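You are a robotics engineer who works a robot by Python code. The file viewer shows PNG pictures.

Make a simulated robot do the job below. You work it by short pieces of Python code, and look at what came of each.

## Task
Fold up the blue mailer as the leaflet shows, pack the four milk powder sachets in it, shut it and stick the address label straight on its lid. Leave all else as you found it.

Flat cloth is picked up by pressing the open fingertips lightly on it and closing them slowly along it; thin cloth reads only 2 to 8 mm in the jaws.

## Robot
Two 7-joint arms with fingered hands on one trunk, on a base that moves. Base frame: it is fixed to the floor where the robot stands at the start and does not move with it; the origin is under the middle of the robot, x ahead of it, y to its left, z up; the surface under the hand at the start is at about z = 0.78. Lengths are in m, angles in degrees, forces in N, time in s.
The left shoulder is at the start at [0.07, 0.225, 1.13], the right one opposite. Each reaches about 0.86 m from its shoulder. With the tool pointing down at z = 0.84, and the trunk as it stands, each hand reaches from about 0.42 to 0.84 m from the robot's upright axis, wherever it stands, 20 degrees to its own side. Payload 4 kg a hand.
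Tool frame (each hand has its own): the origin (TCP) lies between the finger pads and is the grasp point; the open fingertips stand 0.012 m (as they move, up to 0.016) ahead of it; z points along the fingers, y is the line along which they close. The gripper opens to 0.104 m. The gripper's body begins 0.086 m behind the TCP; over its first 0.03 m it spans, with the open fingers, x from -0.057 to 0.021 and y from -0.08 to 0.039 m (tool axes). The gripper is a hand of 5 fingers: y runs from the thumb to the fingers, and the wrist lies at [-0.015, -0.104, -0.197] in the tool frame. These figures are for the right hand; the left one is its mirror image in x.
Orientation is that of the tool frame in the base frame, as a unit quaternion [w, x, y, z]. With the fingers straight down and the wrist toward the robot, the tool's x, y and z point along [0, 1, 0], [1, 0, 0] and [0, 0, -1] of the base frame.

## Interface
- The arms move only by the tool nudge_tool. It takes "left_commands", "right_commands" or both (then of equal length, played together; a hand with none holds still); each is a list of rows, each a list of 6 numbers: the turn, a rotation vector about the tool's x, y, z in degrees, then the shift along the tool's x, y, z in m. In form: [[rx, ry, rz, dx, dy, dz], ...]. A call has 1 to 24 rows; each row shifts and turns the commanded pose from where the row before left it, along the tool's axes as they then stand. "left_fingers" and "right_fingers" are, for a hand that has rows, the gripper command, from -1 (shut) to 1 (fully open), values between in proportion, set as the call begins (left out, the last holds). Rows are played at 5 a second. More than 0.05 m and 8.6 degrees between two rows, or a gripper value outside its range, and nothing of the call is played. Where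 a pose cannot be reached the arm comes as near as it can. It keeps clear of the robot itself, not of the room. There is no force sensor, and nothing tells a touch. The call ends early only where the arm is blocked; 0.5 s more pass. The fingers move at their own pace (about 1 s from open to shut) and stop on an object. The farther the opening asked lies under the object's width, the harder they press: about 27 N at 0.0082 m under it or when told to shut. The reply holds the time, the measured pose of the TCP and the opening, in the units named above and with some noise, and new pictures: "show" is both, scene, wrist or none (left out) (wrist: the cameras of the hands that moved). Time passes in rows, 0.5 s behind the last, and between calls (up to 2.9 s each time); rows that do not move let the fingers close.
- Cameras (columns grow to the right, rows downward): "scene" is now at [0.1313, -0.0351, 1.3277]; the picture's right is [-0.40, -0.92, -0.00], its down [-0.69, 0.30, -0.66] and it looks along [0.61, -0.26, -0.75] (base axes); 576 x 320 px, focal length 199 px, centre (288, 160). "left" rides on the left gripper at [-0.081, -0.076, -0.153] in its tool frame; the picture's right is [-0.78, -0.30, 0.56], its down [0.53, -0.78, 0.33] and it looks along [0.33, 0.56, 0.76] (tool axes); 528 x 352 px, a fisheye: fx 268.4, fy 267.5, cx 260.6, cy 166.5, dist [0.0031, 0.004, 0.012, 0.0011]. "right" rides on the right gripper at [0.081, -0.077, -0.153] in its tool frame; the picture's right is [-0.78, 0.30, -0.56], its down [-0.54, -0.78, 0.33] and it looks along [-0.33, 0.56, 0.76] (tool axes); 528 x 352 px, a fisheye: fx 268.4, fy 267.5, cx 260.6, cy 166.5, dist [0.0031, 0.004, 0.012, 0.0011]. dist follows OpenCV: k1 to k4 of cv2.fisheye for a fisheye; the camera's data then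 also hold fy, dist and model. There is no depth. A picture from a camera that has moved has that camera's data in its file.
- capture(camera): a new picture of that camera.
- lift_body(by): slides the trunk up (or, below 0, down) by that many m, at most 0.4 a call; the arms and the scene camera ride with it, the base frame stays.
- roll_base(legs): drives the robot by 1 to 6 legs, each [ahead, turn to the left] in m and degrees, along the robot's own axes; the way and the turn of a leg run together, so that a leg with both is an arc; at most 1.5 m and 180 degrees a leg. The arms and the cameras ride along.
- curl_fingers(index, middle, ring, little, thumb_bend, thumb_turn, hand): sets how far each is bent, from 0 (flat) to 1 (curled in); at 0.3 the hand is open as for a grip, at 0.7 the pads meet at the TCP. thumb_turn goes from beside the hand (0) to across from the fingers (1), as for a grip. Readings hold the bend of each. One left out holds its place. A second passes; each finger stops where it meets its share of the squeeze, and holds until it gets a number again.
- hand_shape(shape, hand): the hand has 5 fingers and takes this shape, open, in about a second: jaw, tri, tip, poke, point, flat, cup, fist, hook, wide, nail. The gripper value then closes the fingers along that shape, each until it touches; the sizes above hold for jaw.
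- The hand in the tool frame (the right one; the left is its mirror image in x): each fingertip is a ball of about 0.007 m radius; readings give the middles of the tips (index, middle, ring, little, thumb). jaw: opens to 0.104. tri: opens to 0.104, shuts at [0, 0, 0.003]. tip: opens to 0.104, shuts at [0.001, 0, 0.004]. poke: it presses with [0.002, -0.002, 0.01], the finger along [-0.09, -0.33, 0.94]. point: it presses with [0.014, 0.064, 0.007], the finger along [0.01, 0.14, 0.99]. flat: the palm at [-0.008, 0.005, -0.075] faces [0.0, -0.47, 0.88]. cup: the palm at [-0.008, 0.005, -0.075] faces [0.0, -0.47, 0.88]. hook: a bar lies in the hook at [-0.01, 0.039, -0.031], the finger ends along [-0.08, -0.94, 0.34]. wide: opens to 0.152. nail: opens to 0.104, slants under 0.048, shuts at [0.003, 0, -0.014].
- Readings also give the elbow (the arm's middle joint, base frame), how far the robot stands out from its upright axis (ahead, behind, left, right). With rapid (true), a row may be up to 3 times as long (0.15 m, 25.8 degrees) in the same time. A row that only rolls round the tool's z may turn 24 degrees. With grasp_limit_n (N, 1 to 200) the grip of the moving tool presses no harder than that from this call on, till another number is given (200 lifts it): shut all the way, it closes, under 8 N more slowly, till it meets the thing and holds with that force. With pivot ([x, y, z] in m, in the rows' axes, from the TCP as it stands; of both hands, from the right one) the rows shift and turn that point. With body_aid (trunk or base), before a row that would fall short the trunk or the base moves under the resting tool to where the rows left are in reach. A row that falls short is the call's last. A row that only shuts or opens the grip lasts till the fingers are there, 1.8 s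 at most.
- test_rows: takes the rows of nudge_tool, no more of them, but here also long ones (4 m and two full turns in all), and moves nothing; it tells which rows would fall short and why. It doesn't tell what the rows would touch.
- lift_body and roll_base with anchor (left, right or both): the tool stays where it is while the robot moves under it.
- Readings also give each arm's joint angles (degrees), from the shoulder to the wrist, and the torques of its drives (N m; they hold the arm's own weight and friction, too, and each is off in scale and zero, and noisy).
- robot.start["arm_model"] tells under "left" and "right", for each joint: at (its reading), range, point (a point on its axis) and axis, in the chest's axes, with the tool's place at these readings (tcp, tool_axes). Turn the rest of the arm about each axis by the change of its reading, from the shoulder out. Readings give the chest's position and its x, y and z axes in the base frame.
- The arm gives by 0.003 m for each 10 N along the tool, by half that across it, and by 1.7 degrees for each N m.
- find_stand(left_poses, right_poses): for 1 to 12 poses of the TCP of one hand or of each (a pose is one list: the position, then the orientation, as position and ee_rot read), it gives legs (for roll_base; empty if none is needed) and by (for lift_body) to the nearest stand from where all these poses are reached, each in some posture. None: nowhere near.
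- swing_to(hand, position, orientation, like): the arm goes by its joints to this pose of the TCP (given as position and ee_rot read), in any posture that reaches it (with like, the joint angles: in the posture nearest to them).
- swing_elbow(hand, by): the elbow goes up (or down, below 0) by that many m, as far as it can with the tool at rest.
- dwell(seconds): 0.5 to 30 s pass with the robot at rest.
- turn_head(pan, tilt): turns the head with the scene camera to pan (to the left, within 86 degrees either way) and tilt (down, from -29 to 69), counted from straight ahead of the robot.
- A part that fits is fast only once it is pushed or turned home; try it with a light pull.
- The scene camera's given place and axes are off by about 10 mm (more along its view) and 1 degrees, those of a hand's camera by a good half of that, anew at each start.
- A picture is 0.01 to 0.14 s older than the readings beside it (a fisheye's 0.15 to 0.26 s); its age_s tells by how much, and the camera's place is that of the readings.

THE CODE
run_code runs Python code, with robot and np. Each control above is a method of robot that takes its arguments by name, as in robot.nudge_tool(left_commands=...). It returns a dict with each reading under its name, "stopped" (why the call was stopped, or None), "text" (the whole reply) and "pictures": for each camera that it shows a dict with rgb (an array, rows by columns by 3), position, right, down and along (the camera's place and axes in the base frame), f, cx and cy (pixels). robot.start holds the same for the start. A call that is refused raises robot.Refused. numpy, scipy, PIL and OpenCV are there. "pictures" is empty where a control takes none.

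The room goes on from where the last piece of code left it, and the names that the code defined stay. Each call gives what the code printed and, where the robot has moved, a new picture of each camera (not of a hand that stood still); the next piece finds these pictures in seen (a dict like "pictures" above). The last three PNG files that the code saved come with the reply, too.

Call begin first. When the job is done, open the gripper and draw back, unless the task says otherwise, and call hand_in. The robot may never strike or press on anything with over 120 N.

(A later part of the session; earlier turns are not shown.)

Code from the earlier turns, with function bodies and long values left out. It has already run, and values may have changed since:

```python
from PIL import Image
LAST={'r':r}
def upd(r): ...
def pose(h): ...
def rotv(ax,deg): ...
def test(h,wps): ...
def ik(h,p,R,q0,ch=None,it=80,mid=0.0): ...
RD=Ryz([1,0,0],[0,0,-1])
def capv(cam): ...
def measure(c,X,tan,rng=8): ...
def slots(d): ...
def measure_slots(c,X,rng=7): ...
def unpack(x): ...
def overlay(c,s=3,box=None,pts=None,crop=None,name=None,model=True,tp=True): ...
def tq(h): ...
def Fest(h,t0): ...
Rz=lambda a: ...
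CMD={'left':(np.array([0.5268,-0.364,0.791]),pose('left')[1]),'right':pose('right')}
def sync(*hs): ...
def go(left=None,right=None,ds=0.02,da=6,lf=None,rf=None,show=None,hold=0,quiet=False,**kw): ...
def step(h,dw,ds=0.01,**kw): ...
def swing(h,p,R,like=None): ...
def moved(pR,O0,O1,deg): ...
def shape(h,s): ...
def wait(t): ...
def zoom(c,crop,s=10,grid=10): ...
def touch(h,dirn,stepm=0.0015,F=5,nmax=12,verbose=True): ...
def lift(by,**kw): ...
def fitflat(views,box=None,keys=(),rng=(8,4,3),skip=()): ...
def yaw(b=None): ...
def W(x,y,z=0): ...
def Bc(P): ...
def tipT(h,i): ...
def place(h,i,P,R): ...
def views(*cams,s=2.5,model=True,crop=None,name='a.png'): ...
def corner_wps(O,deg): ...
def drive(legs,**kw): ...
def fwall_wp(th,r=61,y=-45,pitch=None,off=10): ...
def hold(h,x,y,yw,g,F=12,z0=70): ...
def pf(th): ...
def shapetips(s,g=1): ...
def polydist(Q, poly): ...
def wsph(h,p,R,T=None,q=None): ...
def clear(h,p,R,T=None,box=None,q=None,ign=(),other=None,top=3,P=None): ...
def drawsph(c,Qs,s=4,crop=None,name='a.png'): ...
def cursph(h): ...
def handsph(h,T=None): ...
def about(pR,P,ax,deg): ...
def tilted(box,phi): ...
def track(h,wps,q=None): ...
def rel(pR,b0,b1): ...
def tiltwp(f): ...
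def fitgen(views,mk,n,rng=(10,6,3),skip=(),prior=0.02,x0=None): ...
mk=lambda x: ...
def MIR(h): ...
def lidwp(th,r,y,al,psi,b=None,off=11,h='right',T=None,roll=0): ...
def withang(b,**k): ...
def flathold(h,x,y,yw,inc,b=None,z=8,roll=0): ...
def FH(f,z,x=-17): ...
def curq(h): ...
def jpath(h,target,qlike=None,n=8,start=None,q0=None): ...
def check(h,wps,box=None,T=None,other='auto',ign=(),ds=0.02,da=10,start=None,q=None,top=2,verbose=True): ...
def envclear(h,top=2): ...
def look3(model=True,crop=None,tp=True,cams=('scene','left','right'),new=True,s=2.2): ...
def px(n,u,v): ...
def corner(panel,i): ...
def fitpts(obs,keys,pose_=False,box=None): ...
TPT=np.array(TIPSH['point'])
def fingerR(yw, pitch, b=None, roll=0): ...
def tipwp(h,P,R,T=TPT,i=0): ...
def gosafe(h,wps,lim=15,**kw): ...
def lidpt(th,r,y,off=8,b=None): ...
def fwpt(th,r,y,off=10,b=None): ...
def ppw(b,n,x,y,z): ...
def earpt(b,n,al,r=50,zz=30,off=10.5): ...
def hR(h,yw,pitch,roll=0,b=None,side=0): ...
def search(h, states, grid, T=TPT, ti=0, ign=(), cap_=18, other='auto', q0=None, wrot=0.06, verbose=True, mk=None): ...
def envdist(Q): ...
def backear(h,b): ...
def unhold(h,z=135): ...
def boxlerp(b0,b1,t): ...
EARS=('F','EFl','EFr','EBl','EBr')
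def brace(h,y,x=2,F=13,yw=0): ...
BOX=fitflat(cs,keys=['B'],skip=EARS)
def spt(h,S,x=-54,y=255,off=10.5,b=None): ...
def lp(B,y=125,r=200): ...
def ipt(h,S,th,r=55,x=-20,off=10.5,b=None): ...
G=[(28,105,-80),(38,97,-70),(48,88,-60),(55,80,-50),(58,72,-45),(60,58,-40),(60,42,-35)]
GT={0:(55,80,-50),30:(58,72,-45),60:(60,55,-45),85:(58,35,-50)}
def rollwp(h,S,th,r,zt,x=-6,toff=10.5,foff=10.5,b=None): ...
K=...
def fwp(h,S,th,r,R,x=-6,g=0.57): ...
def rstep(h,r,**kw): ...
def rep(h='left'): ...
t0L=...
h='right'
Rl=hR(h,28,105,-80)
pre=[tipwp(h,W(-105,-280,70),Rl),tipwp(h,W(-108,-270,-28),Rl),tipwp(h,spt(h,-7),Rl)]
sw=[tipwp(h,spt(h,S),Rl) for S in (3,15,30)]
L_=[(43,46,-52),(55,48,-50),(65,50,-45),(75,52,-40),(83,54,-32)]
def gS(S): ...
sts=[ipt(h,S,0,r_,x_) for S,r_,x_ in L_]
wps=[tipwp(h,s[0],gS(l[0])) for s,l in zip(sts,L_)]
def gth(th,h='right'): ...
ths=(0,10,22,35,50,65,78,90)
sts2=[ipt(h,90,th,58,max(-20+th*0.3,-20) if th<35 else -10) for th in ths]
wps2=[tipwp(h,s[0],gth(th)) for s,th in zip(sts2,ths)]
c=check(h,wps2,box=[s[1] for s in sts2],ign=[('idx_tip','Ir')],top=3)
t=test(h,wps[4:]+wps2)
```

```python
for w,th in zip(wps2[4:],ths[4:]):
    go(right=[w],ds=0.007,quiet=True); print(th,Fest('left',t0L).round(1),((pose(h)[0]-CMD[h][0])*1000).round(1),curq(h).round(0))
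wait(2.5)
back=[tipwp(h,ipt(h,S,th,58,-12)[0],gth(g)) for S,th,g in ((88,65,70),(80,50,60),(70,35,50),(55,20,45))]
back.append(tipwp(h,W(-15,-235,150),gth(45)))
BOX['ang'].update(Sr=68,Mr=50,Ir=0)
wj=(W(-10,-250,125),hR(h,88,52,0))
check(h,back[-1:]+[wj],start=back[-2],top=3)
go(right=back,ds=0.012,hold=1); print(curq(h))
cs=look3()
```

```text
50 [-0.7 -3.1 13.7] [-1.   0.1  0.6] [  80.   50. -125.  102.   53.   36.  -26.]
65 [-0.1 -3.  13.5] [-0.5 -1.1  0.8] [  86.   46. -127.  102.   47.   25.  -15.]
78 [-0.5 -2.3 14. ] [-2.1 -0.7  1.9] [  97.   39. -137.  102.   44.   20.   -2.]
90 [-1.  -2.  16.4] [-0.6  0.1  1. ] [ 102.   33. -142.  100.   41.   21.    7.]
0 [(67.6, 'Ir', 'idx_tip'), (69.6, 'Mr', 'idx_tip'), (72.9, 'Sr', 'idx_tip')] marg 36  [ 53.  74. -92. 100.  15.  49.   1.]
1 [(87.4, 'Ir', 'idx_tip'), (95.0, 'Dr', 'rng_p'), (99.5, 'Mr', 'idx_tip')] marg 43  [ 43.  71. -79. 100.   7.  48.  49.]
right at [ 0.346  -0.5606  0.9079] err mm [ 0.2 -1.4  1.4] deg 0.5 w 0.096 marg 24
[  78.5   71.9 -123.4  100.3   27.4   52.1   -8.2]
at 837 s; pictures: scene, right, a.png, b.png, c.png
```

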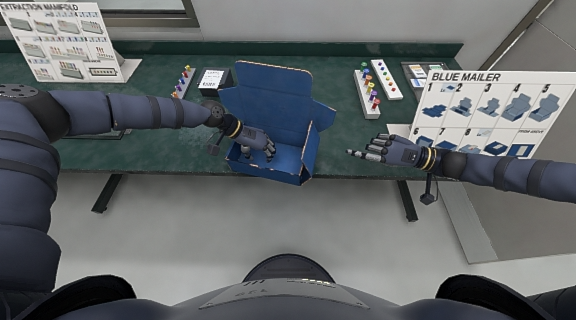

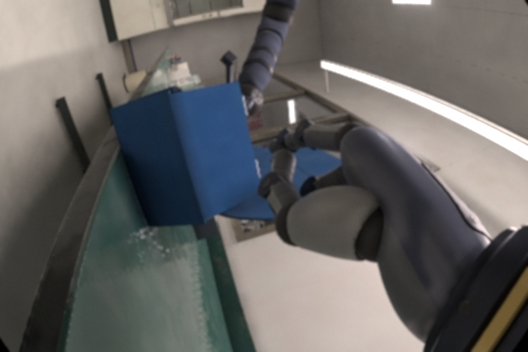

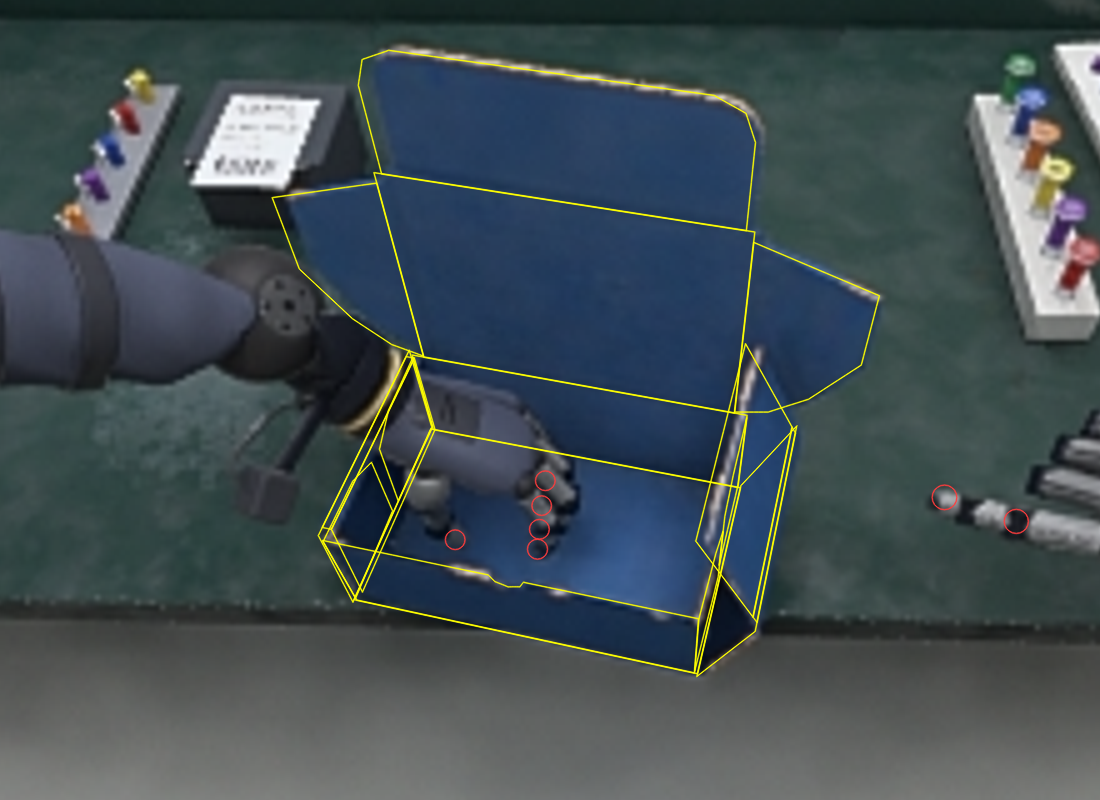

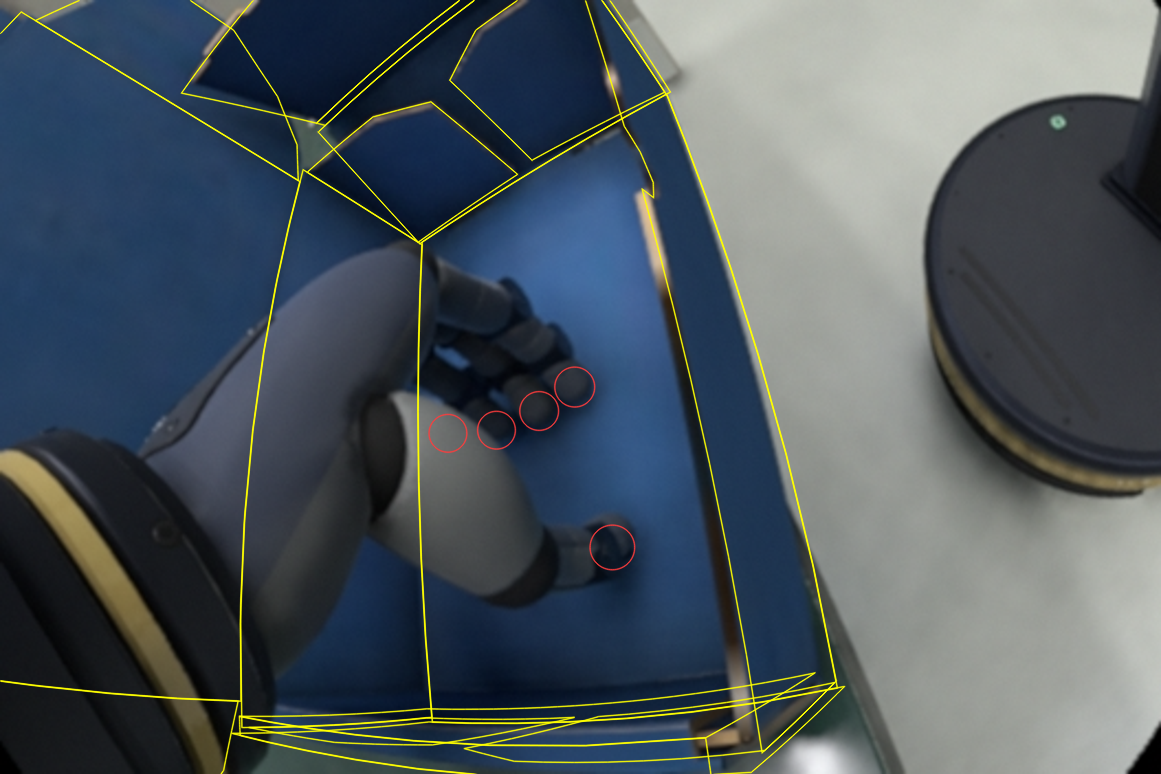

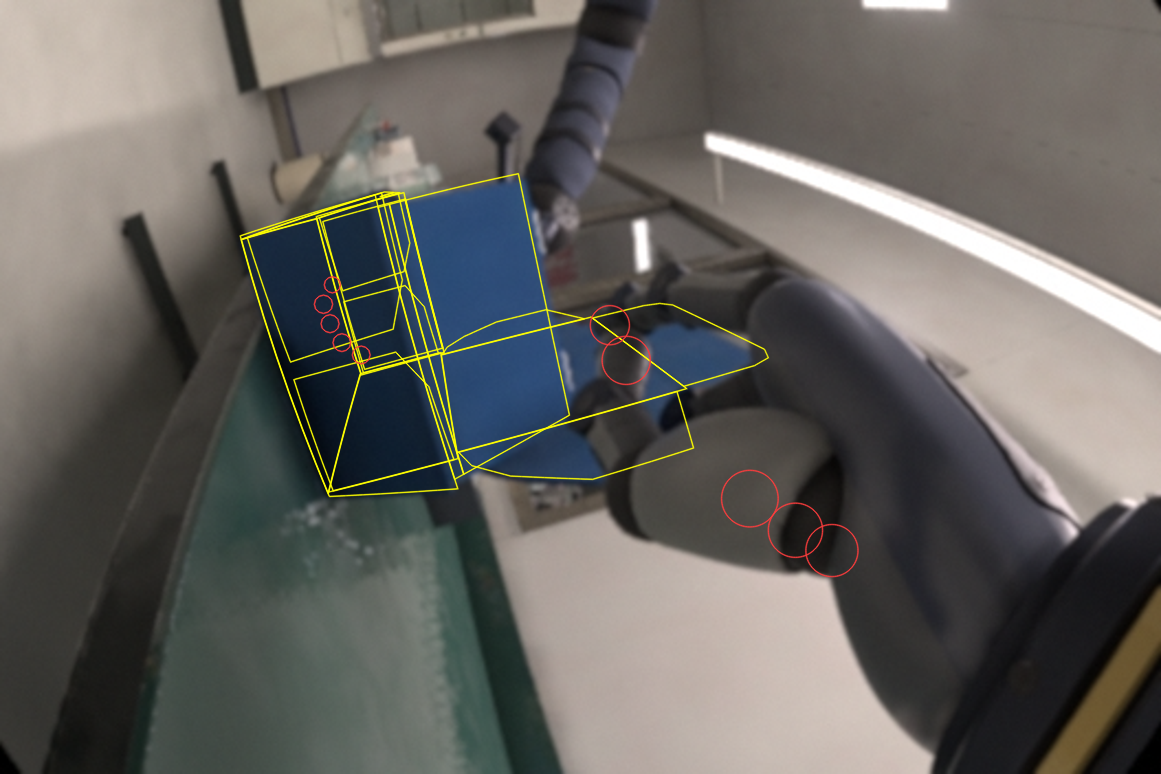

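```python
go(right=[wj],ds=0.02,da=6); shape(h,'jaw')
r=upd(robot.swing_elbow(hand=h,by=-0.06)); sync(h); print(curq(h))
K2=K[:9]+[(90,163,56,30)]
RW=[rollwp(h,*k,toff=11) for k in K2]; w0,g0=RW[2][0],RW[2][1]; Tj=shapetips('jaw',g0)
pre=[fwp(h,*k,w0[1]) for k in [(58,45,52),(68,50,52),(80,52,54)]]
c=check(h,[pre[0][0]],T=Tj,top=3); q=curq(h); oth=cursph('left')
for r_ in RW[2:]:
    w,g,pt,bb=r_; q,e=ik(h,*w,q,it=40,mid=0.1); print('g %.2f pitch %.0f'%(g,pt),clear(h,*w,shapetips('jaw',g),bb,q,[('_tip','Ir'),('thb_tip','*')],oth,top=3),q.round(0),round(e,4))
t=test(h,[p[0] for p in pre]+[r_[0] for r_ in RW[2:]]); print(t[:200])
if 'every' in t and c>3:
    go(right=[pre[0][0]],rf=float(g0),ds=0.02,quiet=True,grasp_limit_n=20); go(right=[p[0] for p in pre[1:]],ds=0.008,quiet=True)
    for r_ in RW[2:7]: rstep(h,r_)
    print(curq(h))
look3(cams=('left','right'),model=False)
```

```text
right at [ 0.3179 -0.5244  0.9099] err mm [-0.2  0.2  1.5] deg 0.2 w 0.096 marg 26
[ 36.8  70.4 -71.3 100.4   3.1  47.6  52.2]
0 [(26.2, 'Ir', 'idx_tip'), (33.3, 'Dr', 'lit_tip'), (40.4, 'Mr', 'idx_tip')] marg 45  [ 34.  59. -68.  94.  -3.  46.  54.]
g 0.58 pitch 54 [(19.4, 'Ir', 'idx_d'), (26.9, 'Dr', 'palm'), (26.9, 'Sr', 'thb_d')] [ 39.  48. -73.  93.  -4.  36.  54.] 0.0
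g 0.54 pitch 45 [(19.0, 'Ir', 'idx_d'), (25.6, 'Sr', 'thb_d'), (26.3, 'EFr', 'thb_d')] [ 46.  49. -80.  97. -11.  27.  64.] 0.0
g 0.44 pitch 37 [(18.8, 'Ir', 'idx_d'), (24.1, 'Sr', 'thb_d'), (24.9, 'EFr', 'thb_d')] [ 57.  49. -90.  99. -20.  20.  76.] 0.0
g 0.33 pitch 29 [(18.3, 'Ir', 'idx_d'), (22.7, 'Sr', 'thb_d'), (23.5, 'EFr', 'thb_d')] [  67.   47. -101.  101.  -27.   15.   89.] 0.0
g 0.17 pitch 21 [(17.9, 'Ir', 'idx_d'), (21.1, 'Sr', 'thb_d'), (21.9, 'EFr', 'thb_d')] [  80.   42. -115.  102.  -32.   10.  101.] 0.0
g -0.02 pitch 15 [(13.6, 'Ir', 'lit_d'), (20.1, 'Sr', 'thb_d'), (20.8, 'EFr', 'thb_d')] [  89.   37. -126.  102.  -32.    7.  107.] 0.0
g -0.25 pitch 9 [(12.5, 'Ir', 'lit_d'), (18.8, 'Sr', 'thb_d'), (19.5, 'EFr', 'thb_d')] [  96.   30. -136.  102.  -27.    5.  110.] 0.0
g -0.45 pitch 6 [(8.6, 'Ir', 'lit_d'), (15.9, 'Mr', 'lit_p'), (18.4, 'Sr', 'thb_d')] [  99.   27. -139.  101.  -23.    4.  109.] 0.0
every row is in reach
right fingertips at the last pose, as now bent (base frame): [[0.364, -0.33, 0.823], [0.38, -0.334, 0.823], [0.396, -0.338, 0.826], [0.409, -0.348, 0.843], [0.342, -0.447, 0.813]
g 0.58 w 0.0809 [   5.1  -74.2  126.4   -5.9 -133.8   49.4] [ 0.2 -0.   0.5] [-0.7 -1.9 13.8]
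g 0.54 w 0.0797 [   5.   -65.2  114.6   -5.2 -134.3   47.1] [ 0.8 -0.2  0.5] [-0.5 -1.6 14.6]
g 0.44 w 0.075 [   5.5  -60.5   98.3   -5.  -132.5   45.1] [ 0.7  0.6 -0.3] [-0.8 -1.1 15.7]
g 0.33 w 0.0684 [   5.9  -55.7   82.3   -6.6 -128.2   43. ] [ 0.6  1.5 -1.6] [-0.5 -0.8 15.2]
g 0.17 w 0.0548 [   4.2  -60.4   67.2   -7.3 -127.5   43.6] [-0.4  1.  -0.3] [-0.6 -1.5 14.9]
[  82.6   41.4 -119.4  101.8  -15.6    8.6   86. ]
at 854 s; pictures: scene, right, a.png, b.png
```

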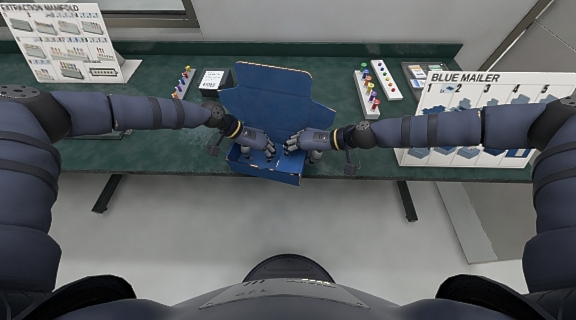

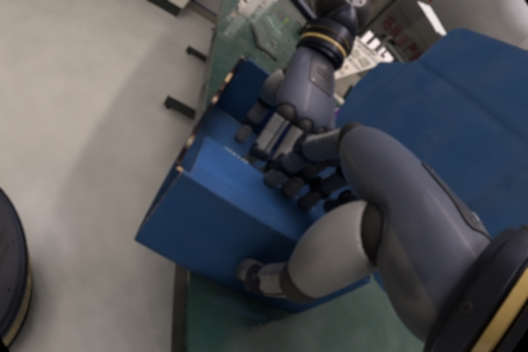

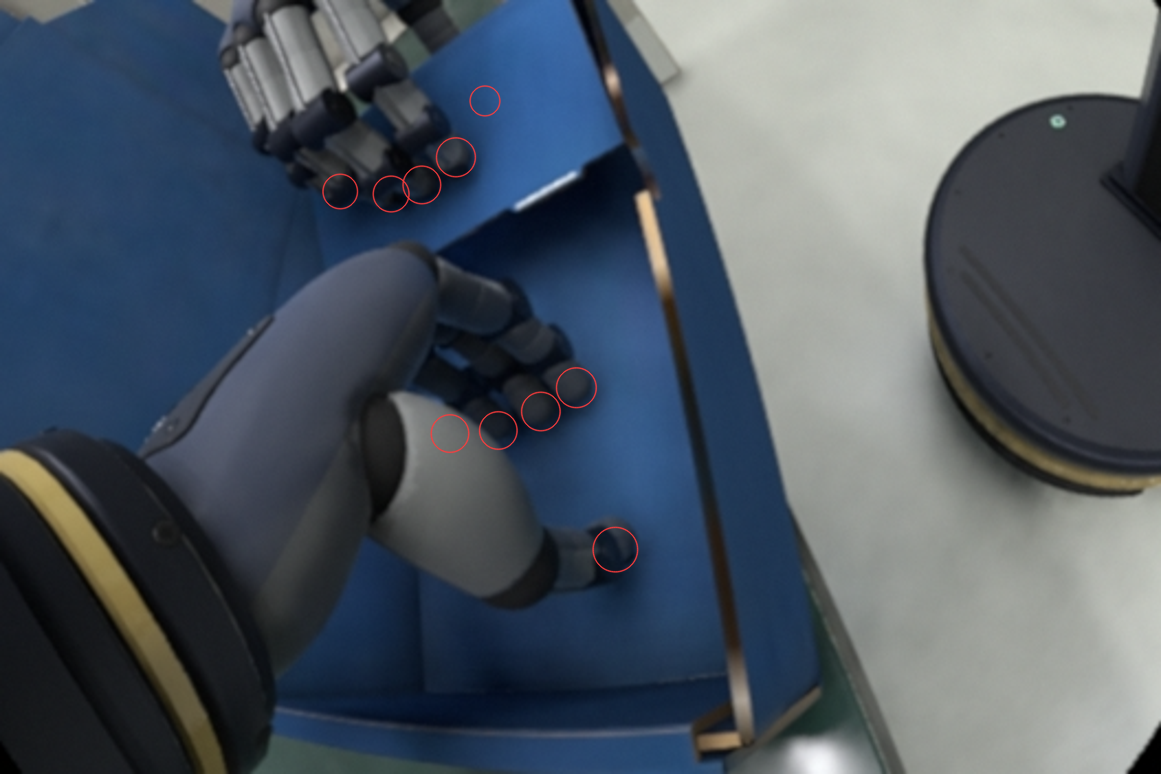

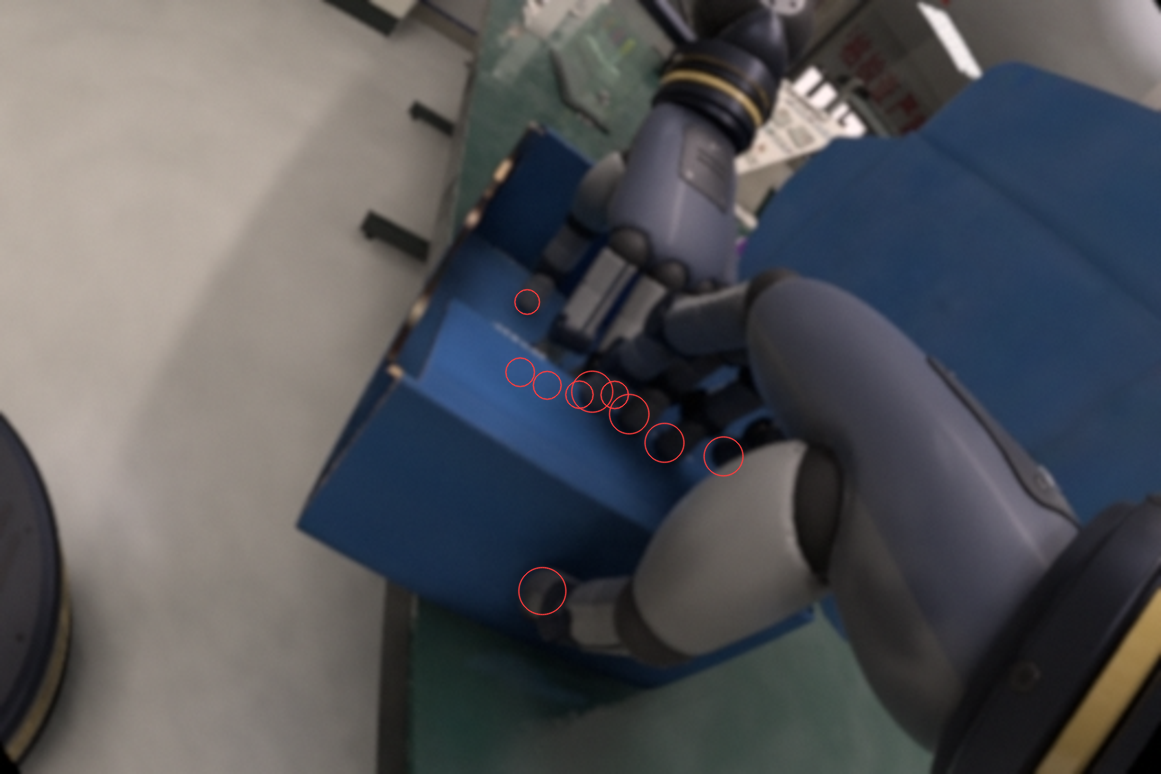

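```python
for r_ in RW[7:10]:
    rstep(h,r_); q=curq(h); print(q.round(0))
    if q[2]<-128:
        upd(robot.swing_elbow(hand=h,by=-0.04)); print('elbow',curq(h).round(0),((pose(h)[0]-CMD[h][0])*1000).round(1)); sync(h)
look3(cams=('left','right'),model=False)
```

```text
g -0.02 w 0.0483 [   7.   -68.1   53.9   -4.3 -128.7   39.3] [ 1.9 -0.2 -0.6] [-0.9 -1.2 15.6]
[  91.   36. -129.  102.  -14.    6.   91.]
elbow [  82.   40. -116.  102.  -66.   12.  136.] [ 2.2  0.1 -0.3]
g -0.25 w 0.037 [   2.7  -77.7   44.    -7.  -129.    37.8] [-1.   0.4  0.4] [-0.7 -0.6 16.7]
[  90.   35. -127.  102.  -70.   10.  148.]
g -0.45 w 0.0266 [   4.1  -91.9   36.4   -6.7 -127.2   34.5] [-0.3 -2.3 -0.2] [-0.4 -0.5 15. ]
[  93.   32. -131.  101.  -71.   10.  151.]
elbow [  85.   37. -118.  102.  -85.   19.  160.] [-0.8  0.8  0.8]
at 863 s; pictures: scene, right, a.png, b.png
```

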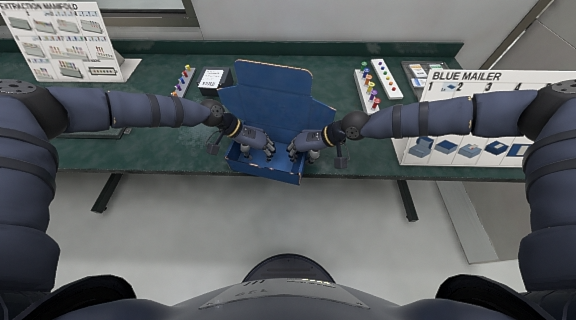

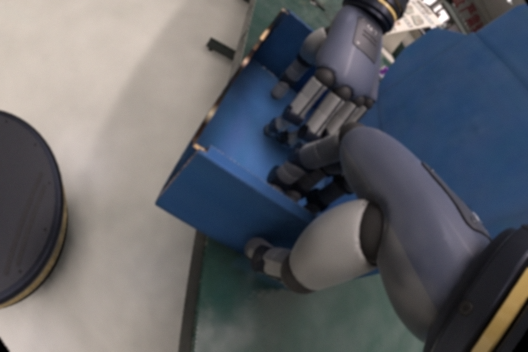

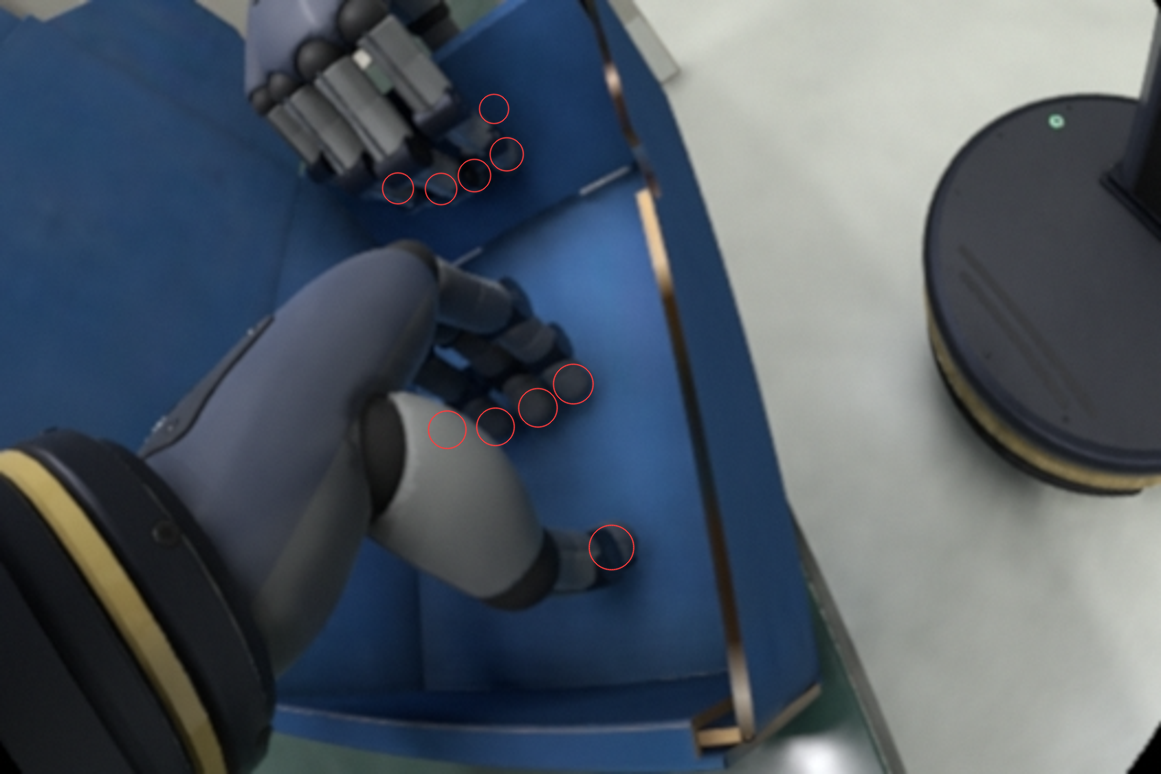

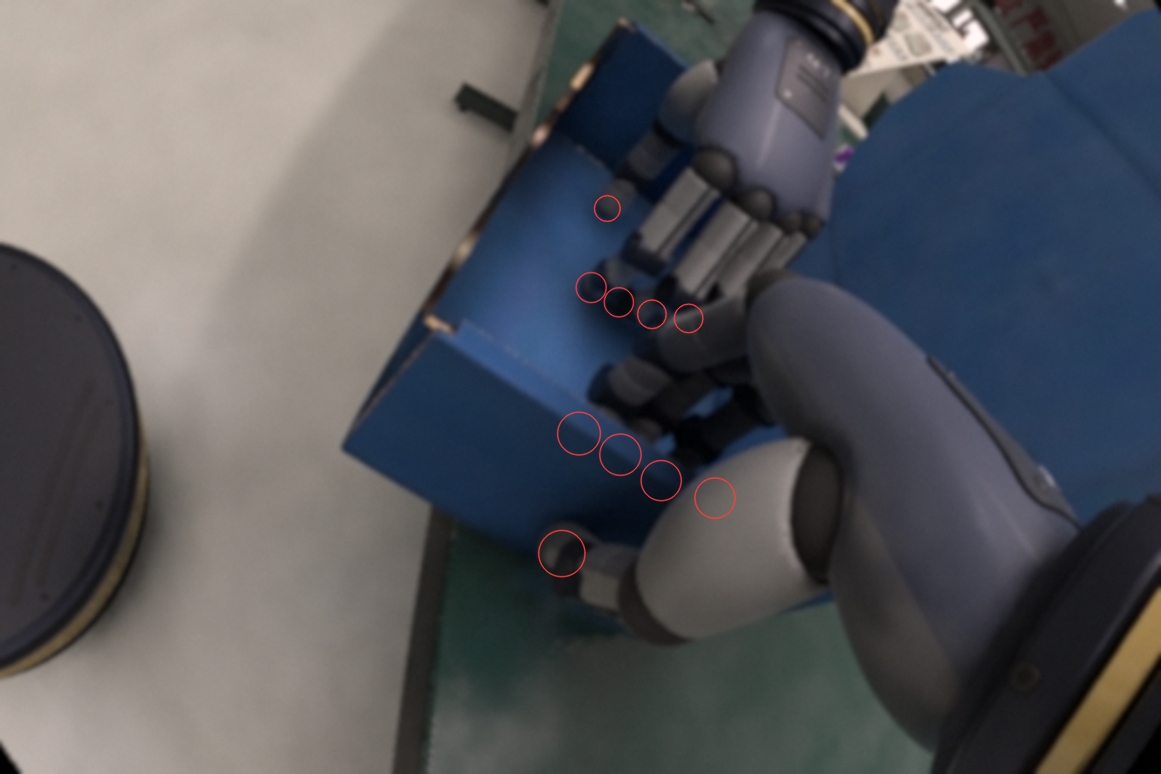

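```python
Rq=hR(h,90,8)
go(right=[(W(-6,-109,25),Rq)],ds=0.004,da=2,hold=1); print(curq(h).round(0))
go(right=[(None,None)],rf=-1,hold=3,grasp_limit_n=200,quiet=True); rep(h)
for y in (112,114.5,116.5):
    go(right=[(W(-6,-y,24),Rq)],ds=0.003,hold=1,quiet=True); rep(h)
print(curq(h).round(0))
look3(cams=('left','right'),model=False)
```

```text
right at [ 0.3539 -0.3892  0.809 ] err mm [-0.7 -0.8  0.6] deg 0.1 w 0.0283 marg 18
[  82.   38. -116.  101.  -83.   17.  154.]
w 0.0219 [ -12.3  -92.5   25.4    4.8  -91.3   25.6   -7.4 -126.6   21.3] err [-0.4 -1.9  1. ] [-0.8 -0.3 14.9]
w 0.0216 [ -12.   -93.3   24.7    4.9  -91.8   25.4   -6.6 -125.7   21.8] err [-0.3  0.6  1.8] [-0.4 -1.3 13.3]
w 0.0212 [ -13.1  -94.2   24.6    4.6  -94.2   25.2   -7.5 -127.    21.6] err [-0.6  0.7  1.5] [-0.6 -1.5 14.7]
w 0.0209 [ -11.9  -96.3   25.3    4.8  -94.9   25.4   -7.5 -127.2   22.3] err [-0.4  2.   1.7] [-1.2 -0.9 15.2]
[  81.   40. -116.  101.  -82.   18.  152.]
at 868 s; pictures: scene, right, a.png, b.png
```

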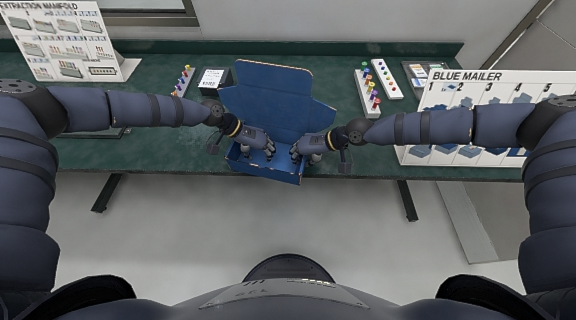

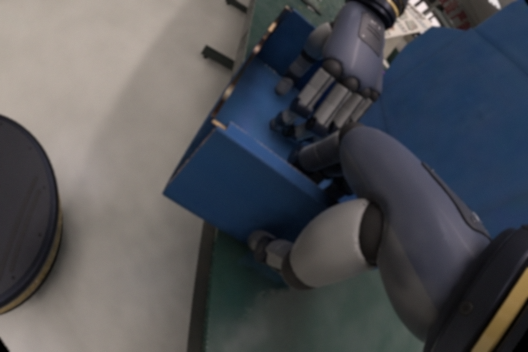

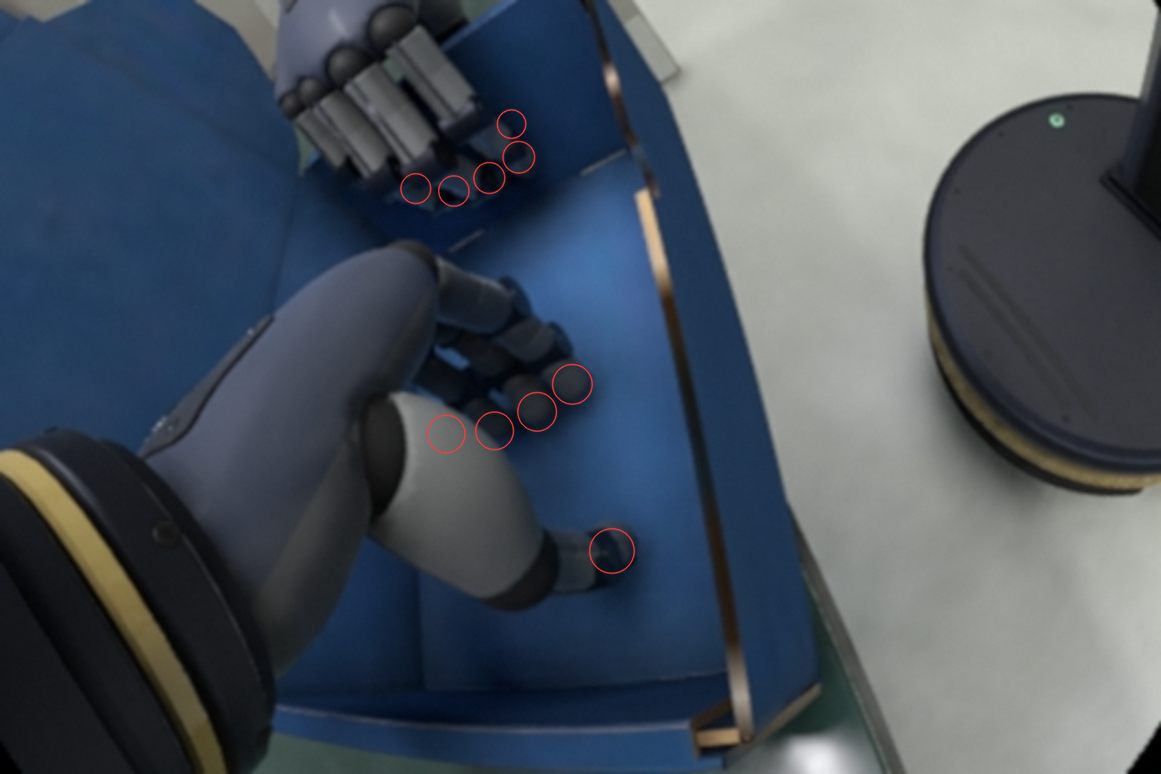

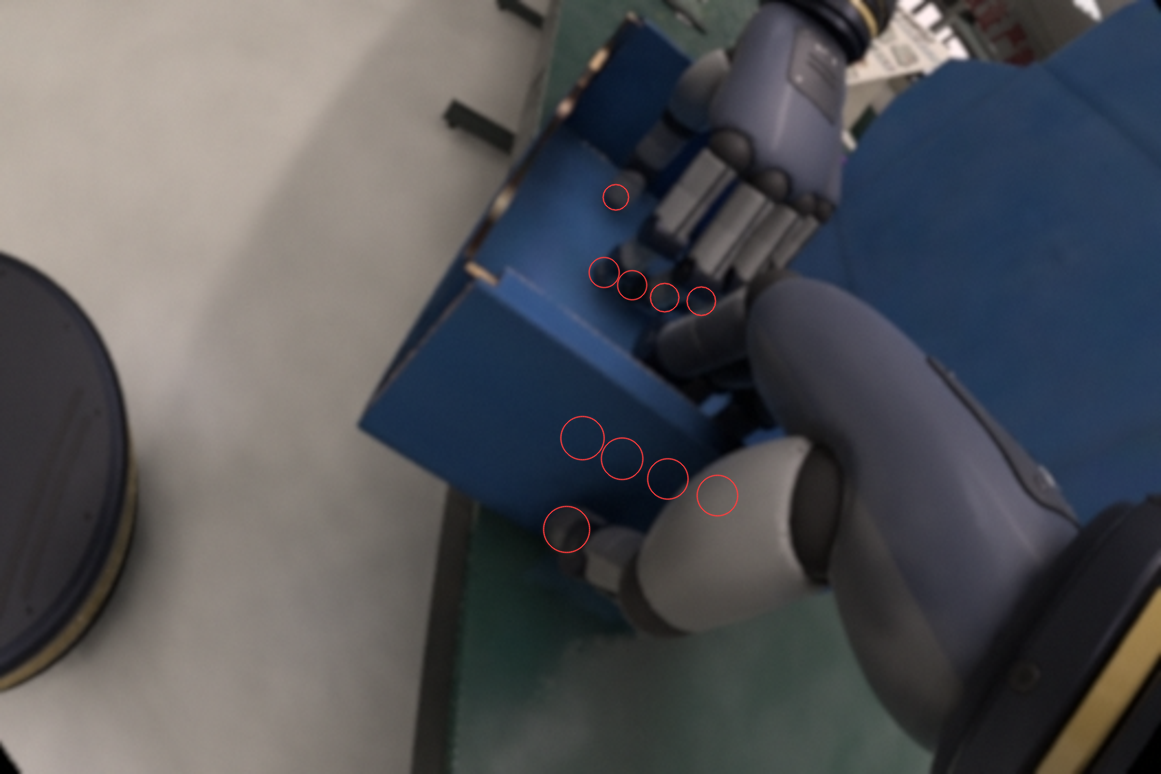

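```python
go(right=[(W(-6,-116.5,28),Rq)],ds=0.003,hold=1,quiet=True); rep(h)
go(right=[(W(-6,-116.5,28),hR(h,90,15))],da=2,hold=1,quiet=True); rep(h)
go(right=[(W(-6,-118.5,28),hR(h,90,15))],ds=0.003,hold=1,quiet=True,rf=-1); rep(h)
print(LAST['r']['right_bend'],curq(h).round(0))
```

```text
w 0.0167 [ -12.3  -98.2   25.1    5.6  -98.7   25.4   -6.2 -128.2   21.9] err [ 1.   0.5 -2.1] [-1.8 -1.4 14.9]
w 0.0105 [ -12.3 -107.9   25.     4.6 -107.2   24.6   -6.8 -126.6   21.8] err [-0.1 -2.2 -3.5] [-1.3  0.5 16. ]
w 0.0102 [ -12.5 -107.9   25.     4.4 -107.1   24.5   -7.  -126.5   21.9] err [-0.3 -0.2 -3.5] [-1.2 -0.6 16. ]
[0.69, 0.69, 0.67, 0.67, 0.67, 1.0] [  72.   44. -106.  101.  -72.   18.  135.]
at 870 s; pictures: scene, right
```

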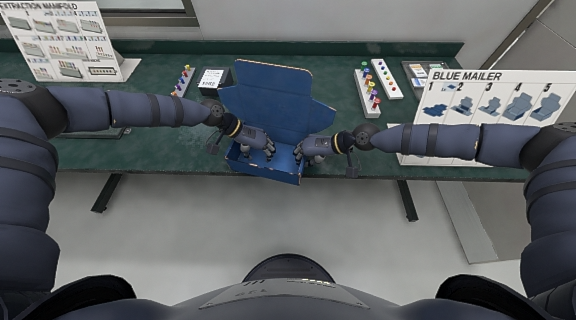

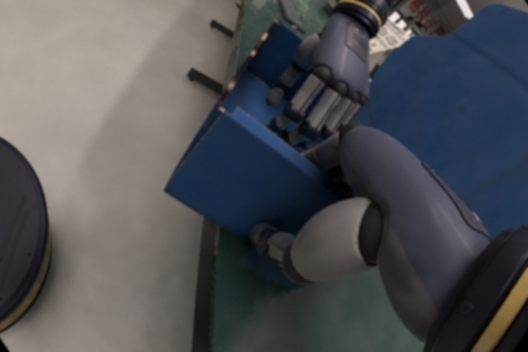

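```python
go(right=[(W(-6,-117.5,23),hR(h,90,8))],ds=0.003,da=2,hold=10,quiet=True); rep(h)
go(right=[(None,None)],rf=-0.2,hold=3,quiet=True); rep(h)
BOX['ang'].update(Sr=90,Mr=90,Ir=90,EFr=90,EBr=90)
p,R=CMD[h]; go(right=[(p+[0,0,0.10],R)],ds=0.02,hold=1); sync(h)
look3(cams=('left','right'),model=False,tp=False)
c=LAST['cs'][0]; Image.fromarray(c['rgb']).crop((130,0,330,140)).resize((1000,700),Image.BICUBIC).save('z.png')
```

```text
w 0.0096 [ -13.5 -106.6   23.6    3.3 -106.4   24.1   -8.  -125.5   22.5] err [-1.4  0.1  1.3] [-0.2 -0.8 15.1]
w 0.0417 [ -12.   -90.5   21.7    5.3  -90.7   22.9   -6.9 -145.4   15.1] err [-0.6 -0.2 -1.2] [-0.6 -0.2 15. ]
right at [ 0.351  -0.3971  0.9057] err mm [-1.6 -0.4 -0.7] deg 0.2 w 0.0417 marg 14
at 876 s; pictures: scene, right, a.png, b.png, z.png
```

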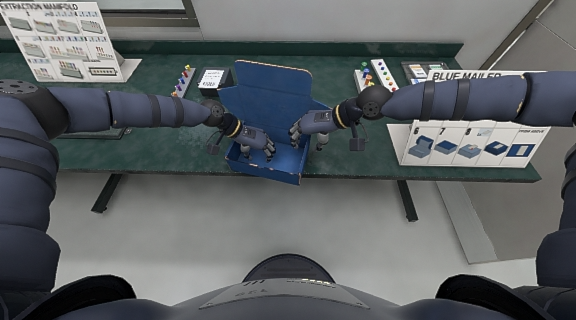

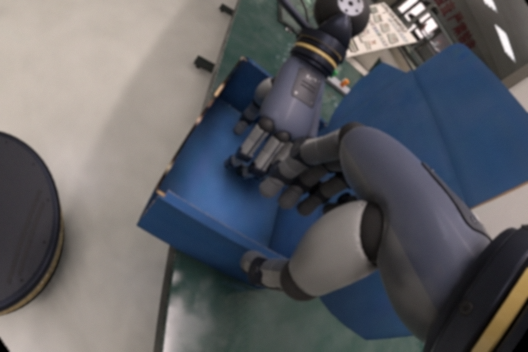

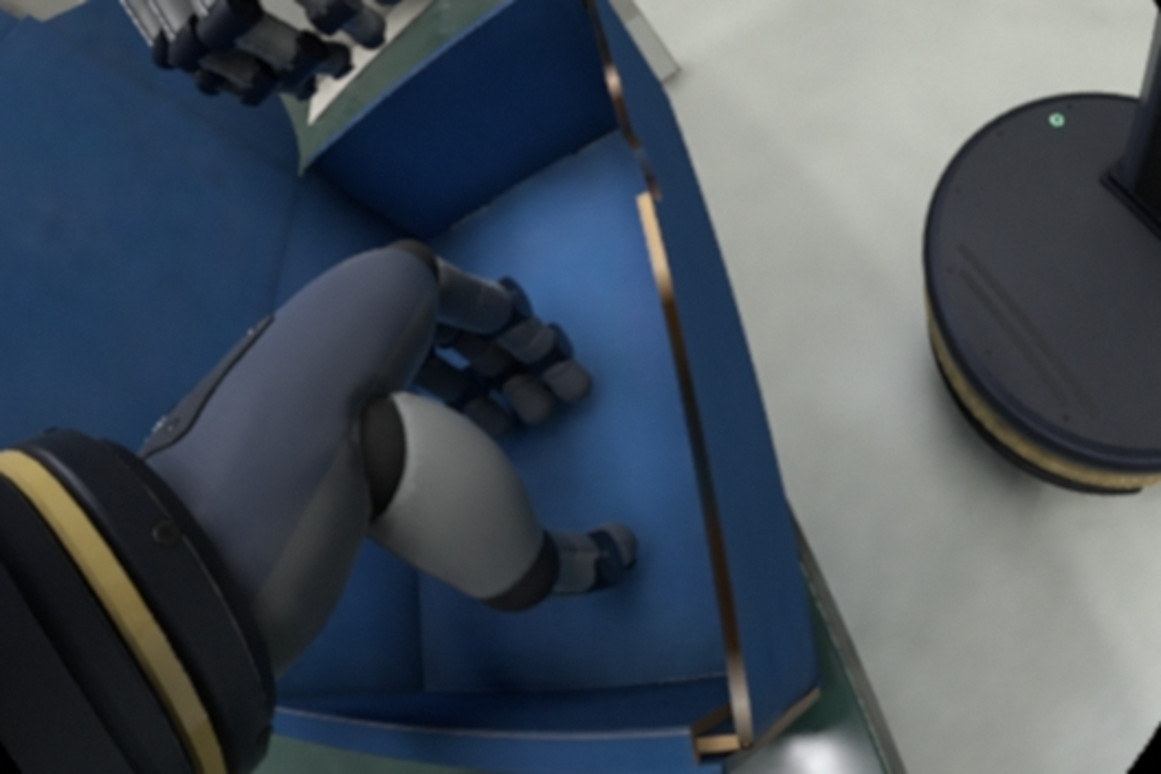

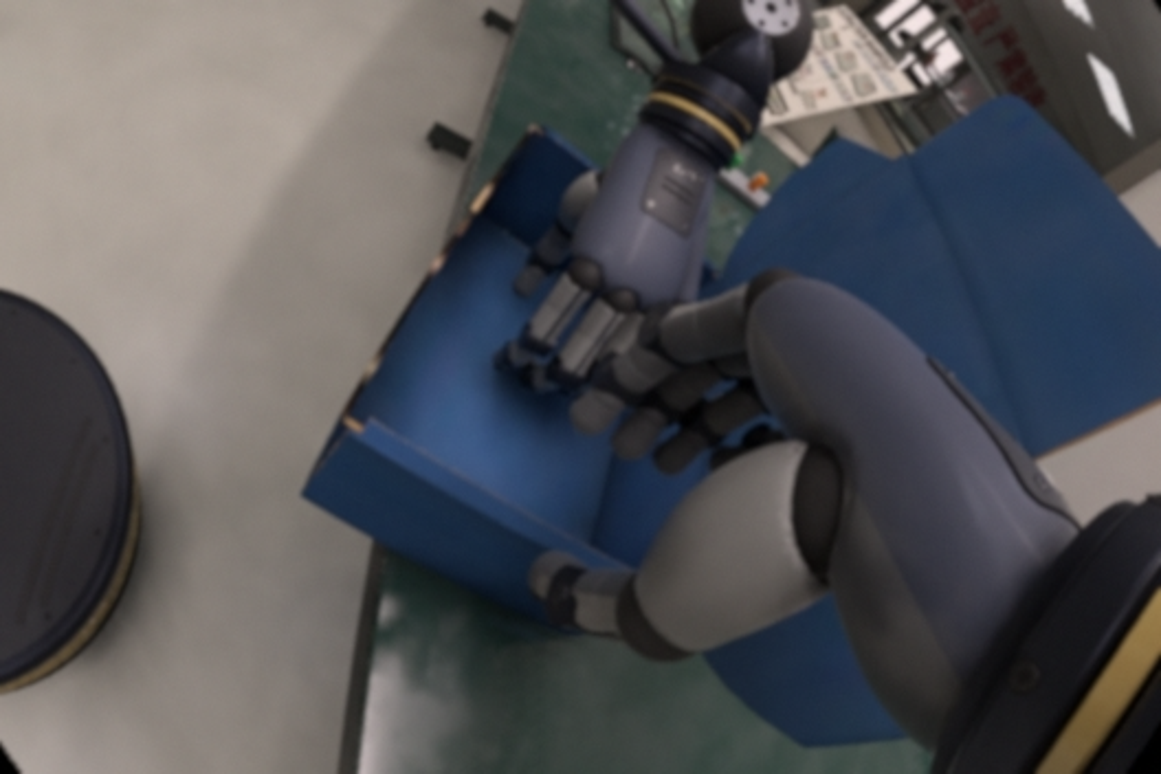

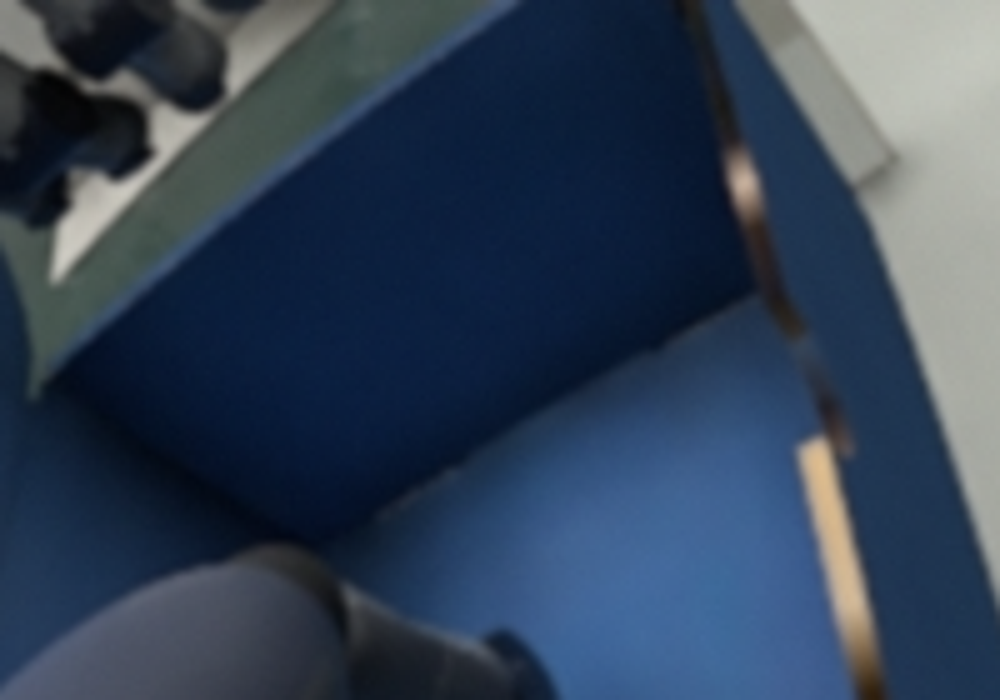

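```python
Rq=hR(h,92,5)
go(right=[(W(-8,-116.5,120),Rq),(W(-8,-116.5,38),Rq)],ds=0.02,hold=1); sync(h)
go(right=[(None,None)],rf=-1,hold=4,grasp_limit_n=22,quiet=True); rep(h)
p,R=CMD['left']; go(left=[(W(-14,36,22),R)],ds=0.008,quiet=True); go(left=[(W(-18,40,125),R)],ds=0.02,hold=1); sync('left')
parkL=[(W(-40,150,150),hR('left',75,10)),(np.array([0.30,-0.02,0.97]),Rz(-75)@RD@rotv([1,0,0],-25))]
check('left',parkL,T=shapetips('jaw',-0.1)); t=test('left',parkL); print(t[:200])
if 'every' in t: go(left=parkL,ds=0.03)
B1=dict(O=np.array([0.465,-0.30,0.7834]),R=Rz(0),ang=dict(BOX['ang']))
wr=[rel(CMD[h],BOX,boxlerp(BOX,B1,t)) for t in (0.33,0.66,1)]
t=test(h,wr); print(t[:200],[q.round(0) for q,e in track(h,wr)])
```

```text
right at [ 0.3517 -0.3952  0.8214] err mm [0.8 0.  0. ] deg 0.2 w 0.0421 marg 19
w 0.0043 [ -13.8 -107.5   34.9    3.4 -106.7   34.5   -6.8 -126.4   35.4] err [-0.   0.2 -0.4] [-0.5  0.2 15.7]
left at [ 0.3775 -0.2396  0.909 ] err mm [0.2 1.  0.6] deg 0.4 w 0.0461 marg 26
0 [(35.0, 'Ml', 'thb_tip'), (37.7, 'Il', 'thb_tip')] marg 37  [ 76.  61. -85.  93. -53.  61. 109.]
1 [(63.1, 'Ml', 'idx_tip'), (65.7, 'Sl', 'idx_tip')] marg 41  [ 55.  89. -70. 103. -28.  58.  90.]
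every row is in reach
left fingertips at the last pose, as now bent (base frame): [[0.301, -0.05, 0.978], [0.317, -0.045, 0.979], [0.334, -0.041, 0.982], [0.346, -0.034, 0.994], [0.292, 0.005, 0.953]]
left at [ 0.2992 -0.02    0.9682] err mm [-0.8  0.  -1.8] deg 0.5 w 0.0461 marg 38
every row is in reach
right fingertips at the last pose, as now bent (base frame): [[0.451, -0.408, 0.819], [0.468, -0.409, 0.82], [0.485, -0.411, 0.823], [0.502, -0.412, 0.836], [0.457, -0.428, 0.82] [array([  76.,   38., -104.,   92.,  -71.,   34.,  134.]), array([ 72.,  35., -95.,  81., -66.,  44., 121.]), array([ 70.,  29., -88.,  67., -62.,  55., 109.])]
at 886 s; pictures: scene, right, left
```

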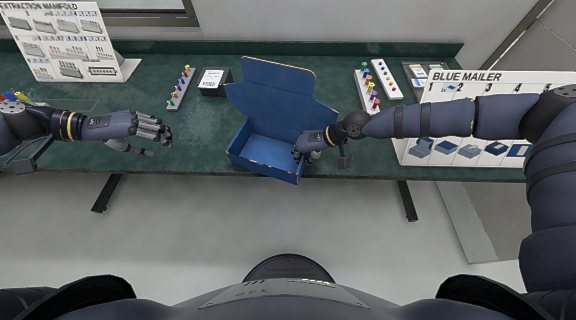

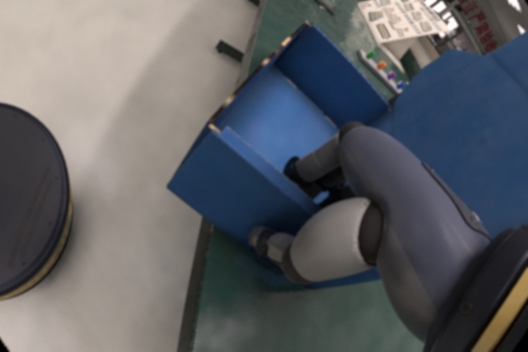

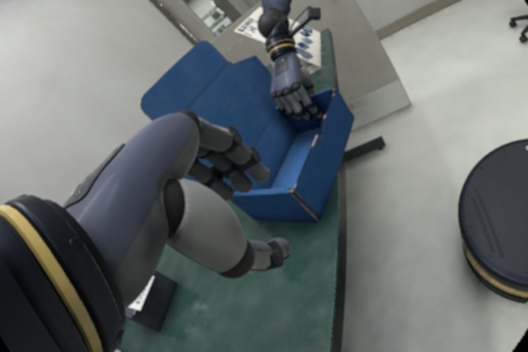

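```python
O,R=about((BOX['O'],BOX['R']),pose(h)[0],[0,0,1],-5.5); BOX.update(O=O,R=R)
wr=[rel(CMD[h],BOX,boxlerp(BOX,B1,t)) for t in (0.33,0.66,1)]
t=test(h,wr); print(t[:100])
if 'every' in t:
    go(right=wr,ds=0.008,da=2,hold=2); print(envclear(h,3))
    BOX.update(O=B1['O'],R=B1['R'])
    go(right=[(None,None)],rf=-0.2,hold=3,quiet=True)
    p,R=CMD[h]; go(right=[(p+[0,0,0.085],R),(p+[-0.06,0.0,0.12],R)],ds=0.02,hold=1); sync(h)
SK=tuple(EARS)+('Il','Ml','Ir','Mr')
cs=views('scene','left','right'); look3(new=False)
```

```text
every row is in reach
right fingertips at the last pose, as now bent (base frame): [[0.451, -0.408, 
right at [ 0.4599 -0.4178  0.8216] err mm [ 2.1 -1.5  0.2] deg 0.2 w 0.0032 marg 50
[(31, 'table', 'mid_tip'), (121, 'leaflet', 'arm'), (167, 'rack', 'wrist')]
right at [ 0.398  -0.4171  0.9424] err mm [ 0.2 -0.8  1. ] deg 0.1 w 0.0411 marg 51
at 895 s; pictures: scene, right, a.png, b.png, c.png
```

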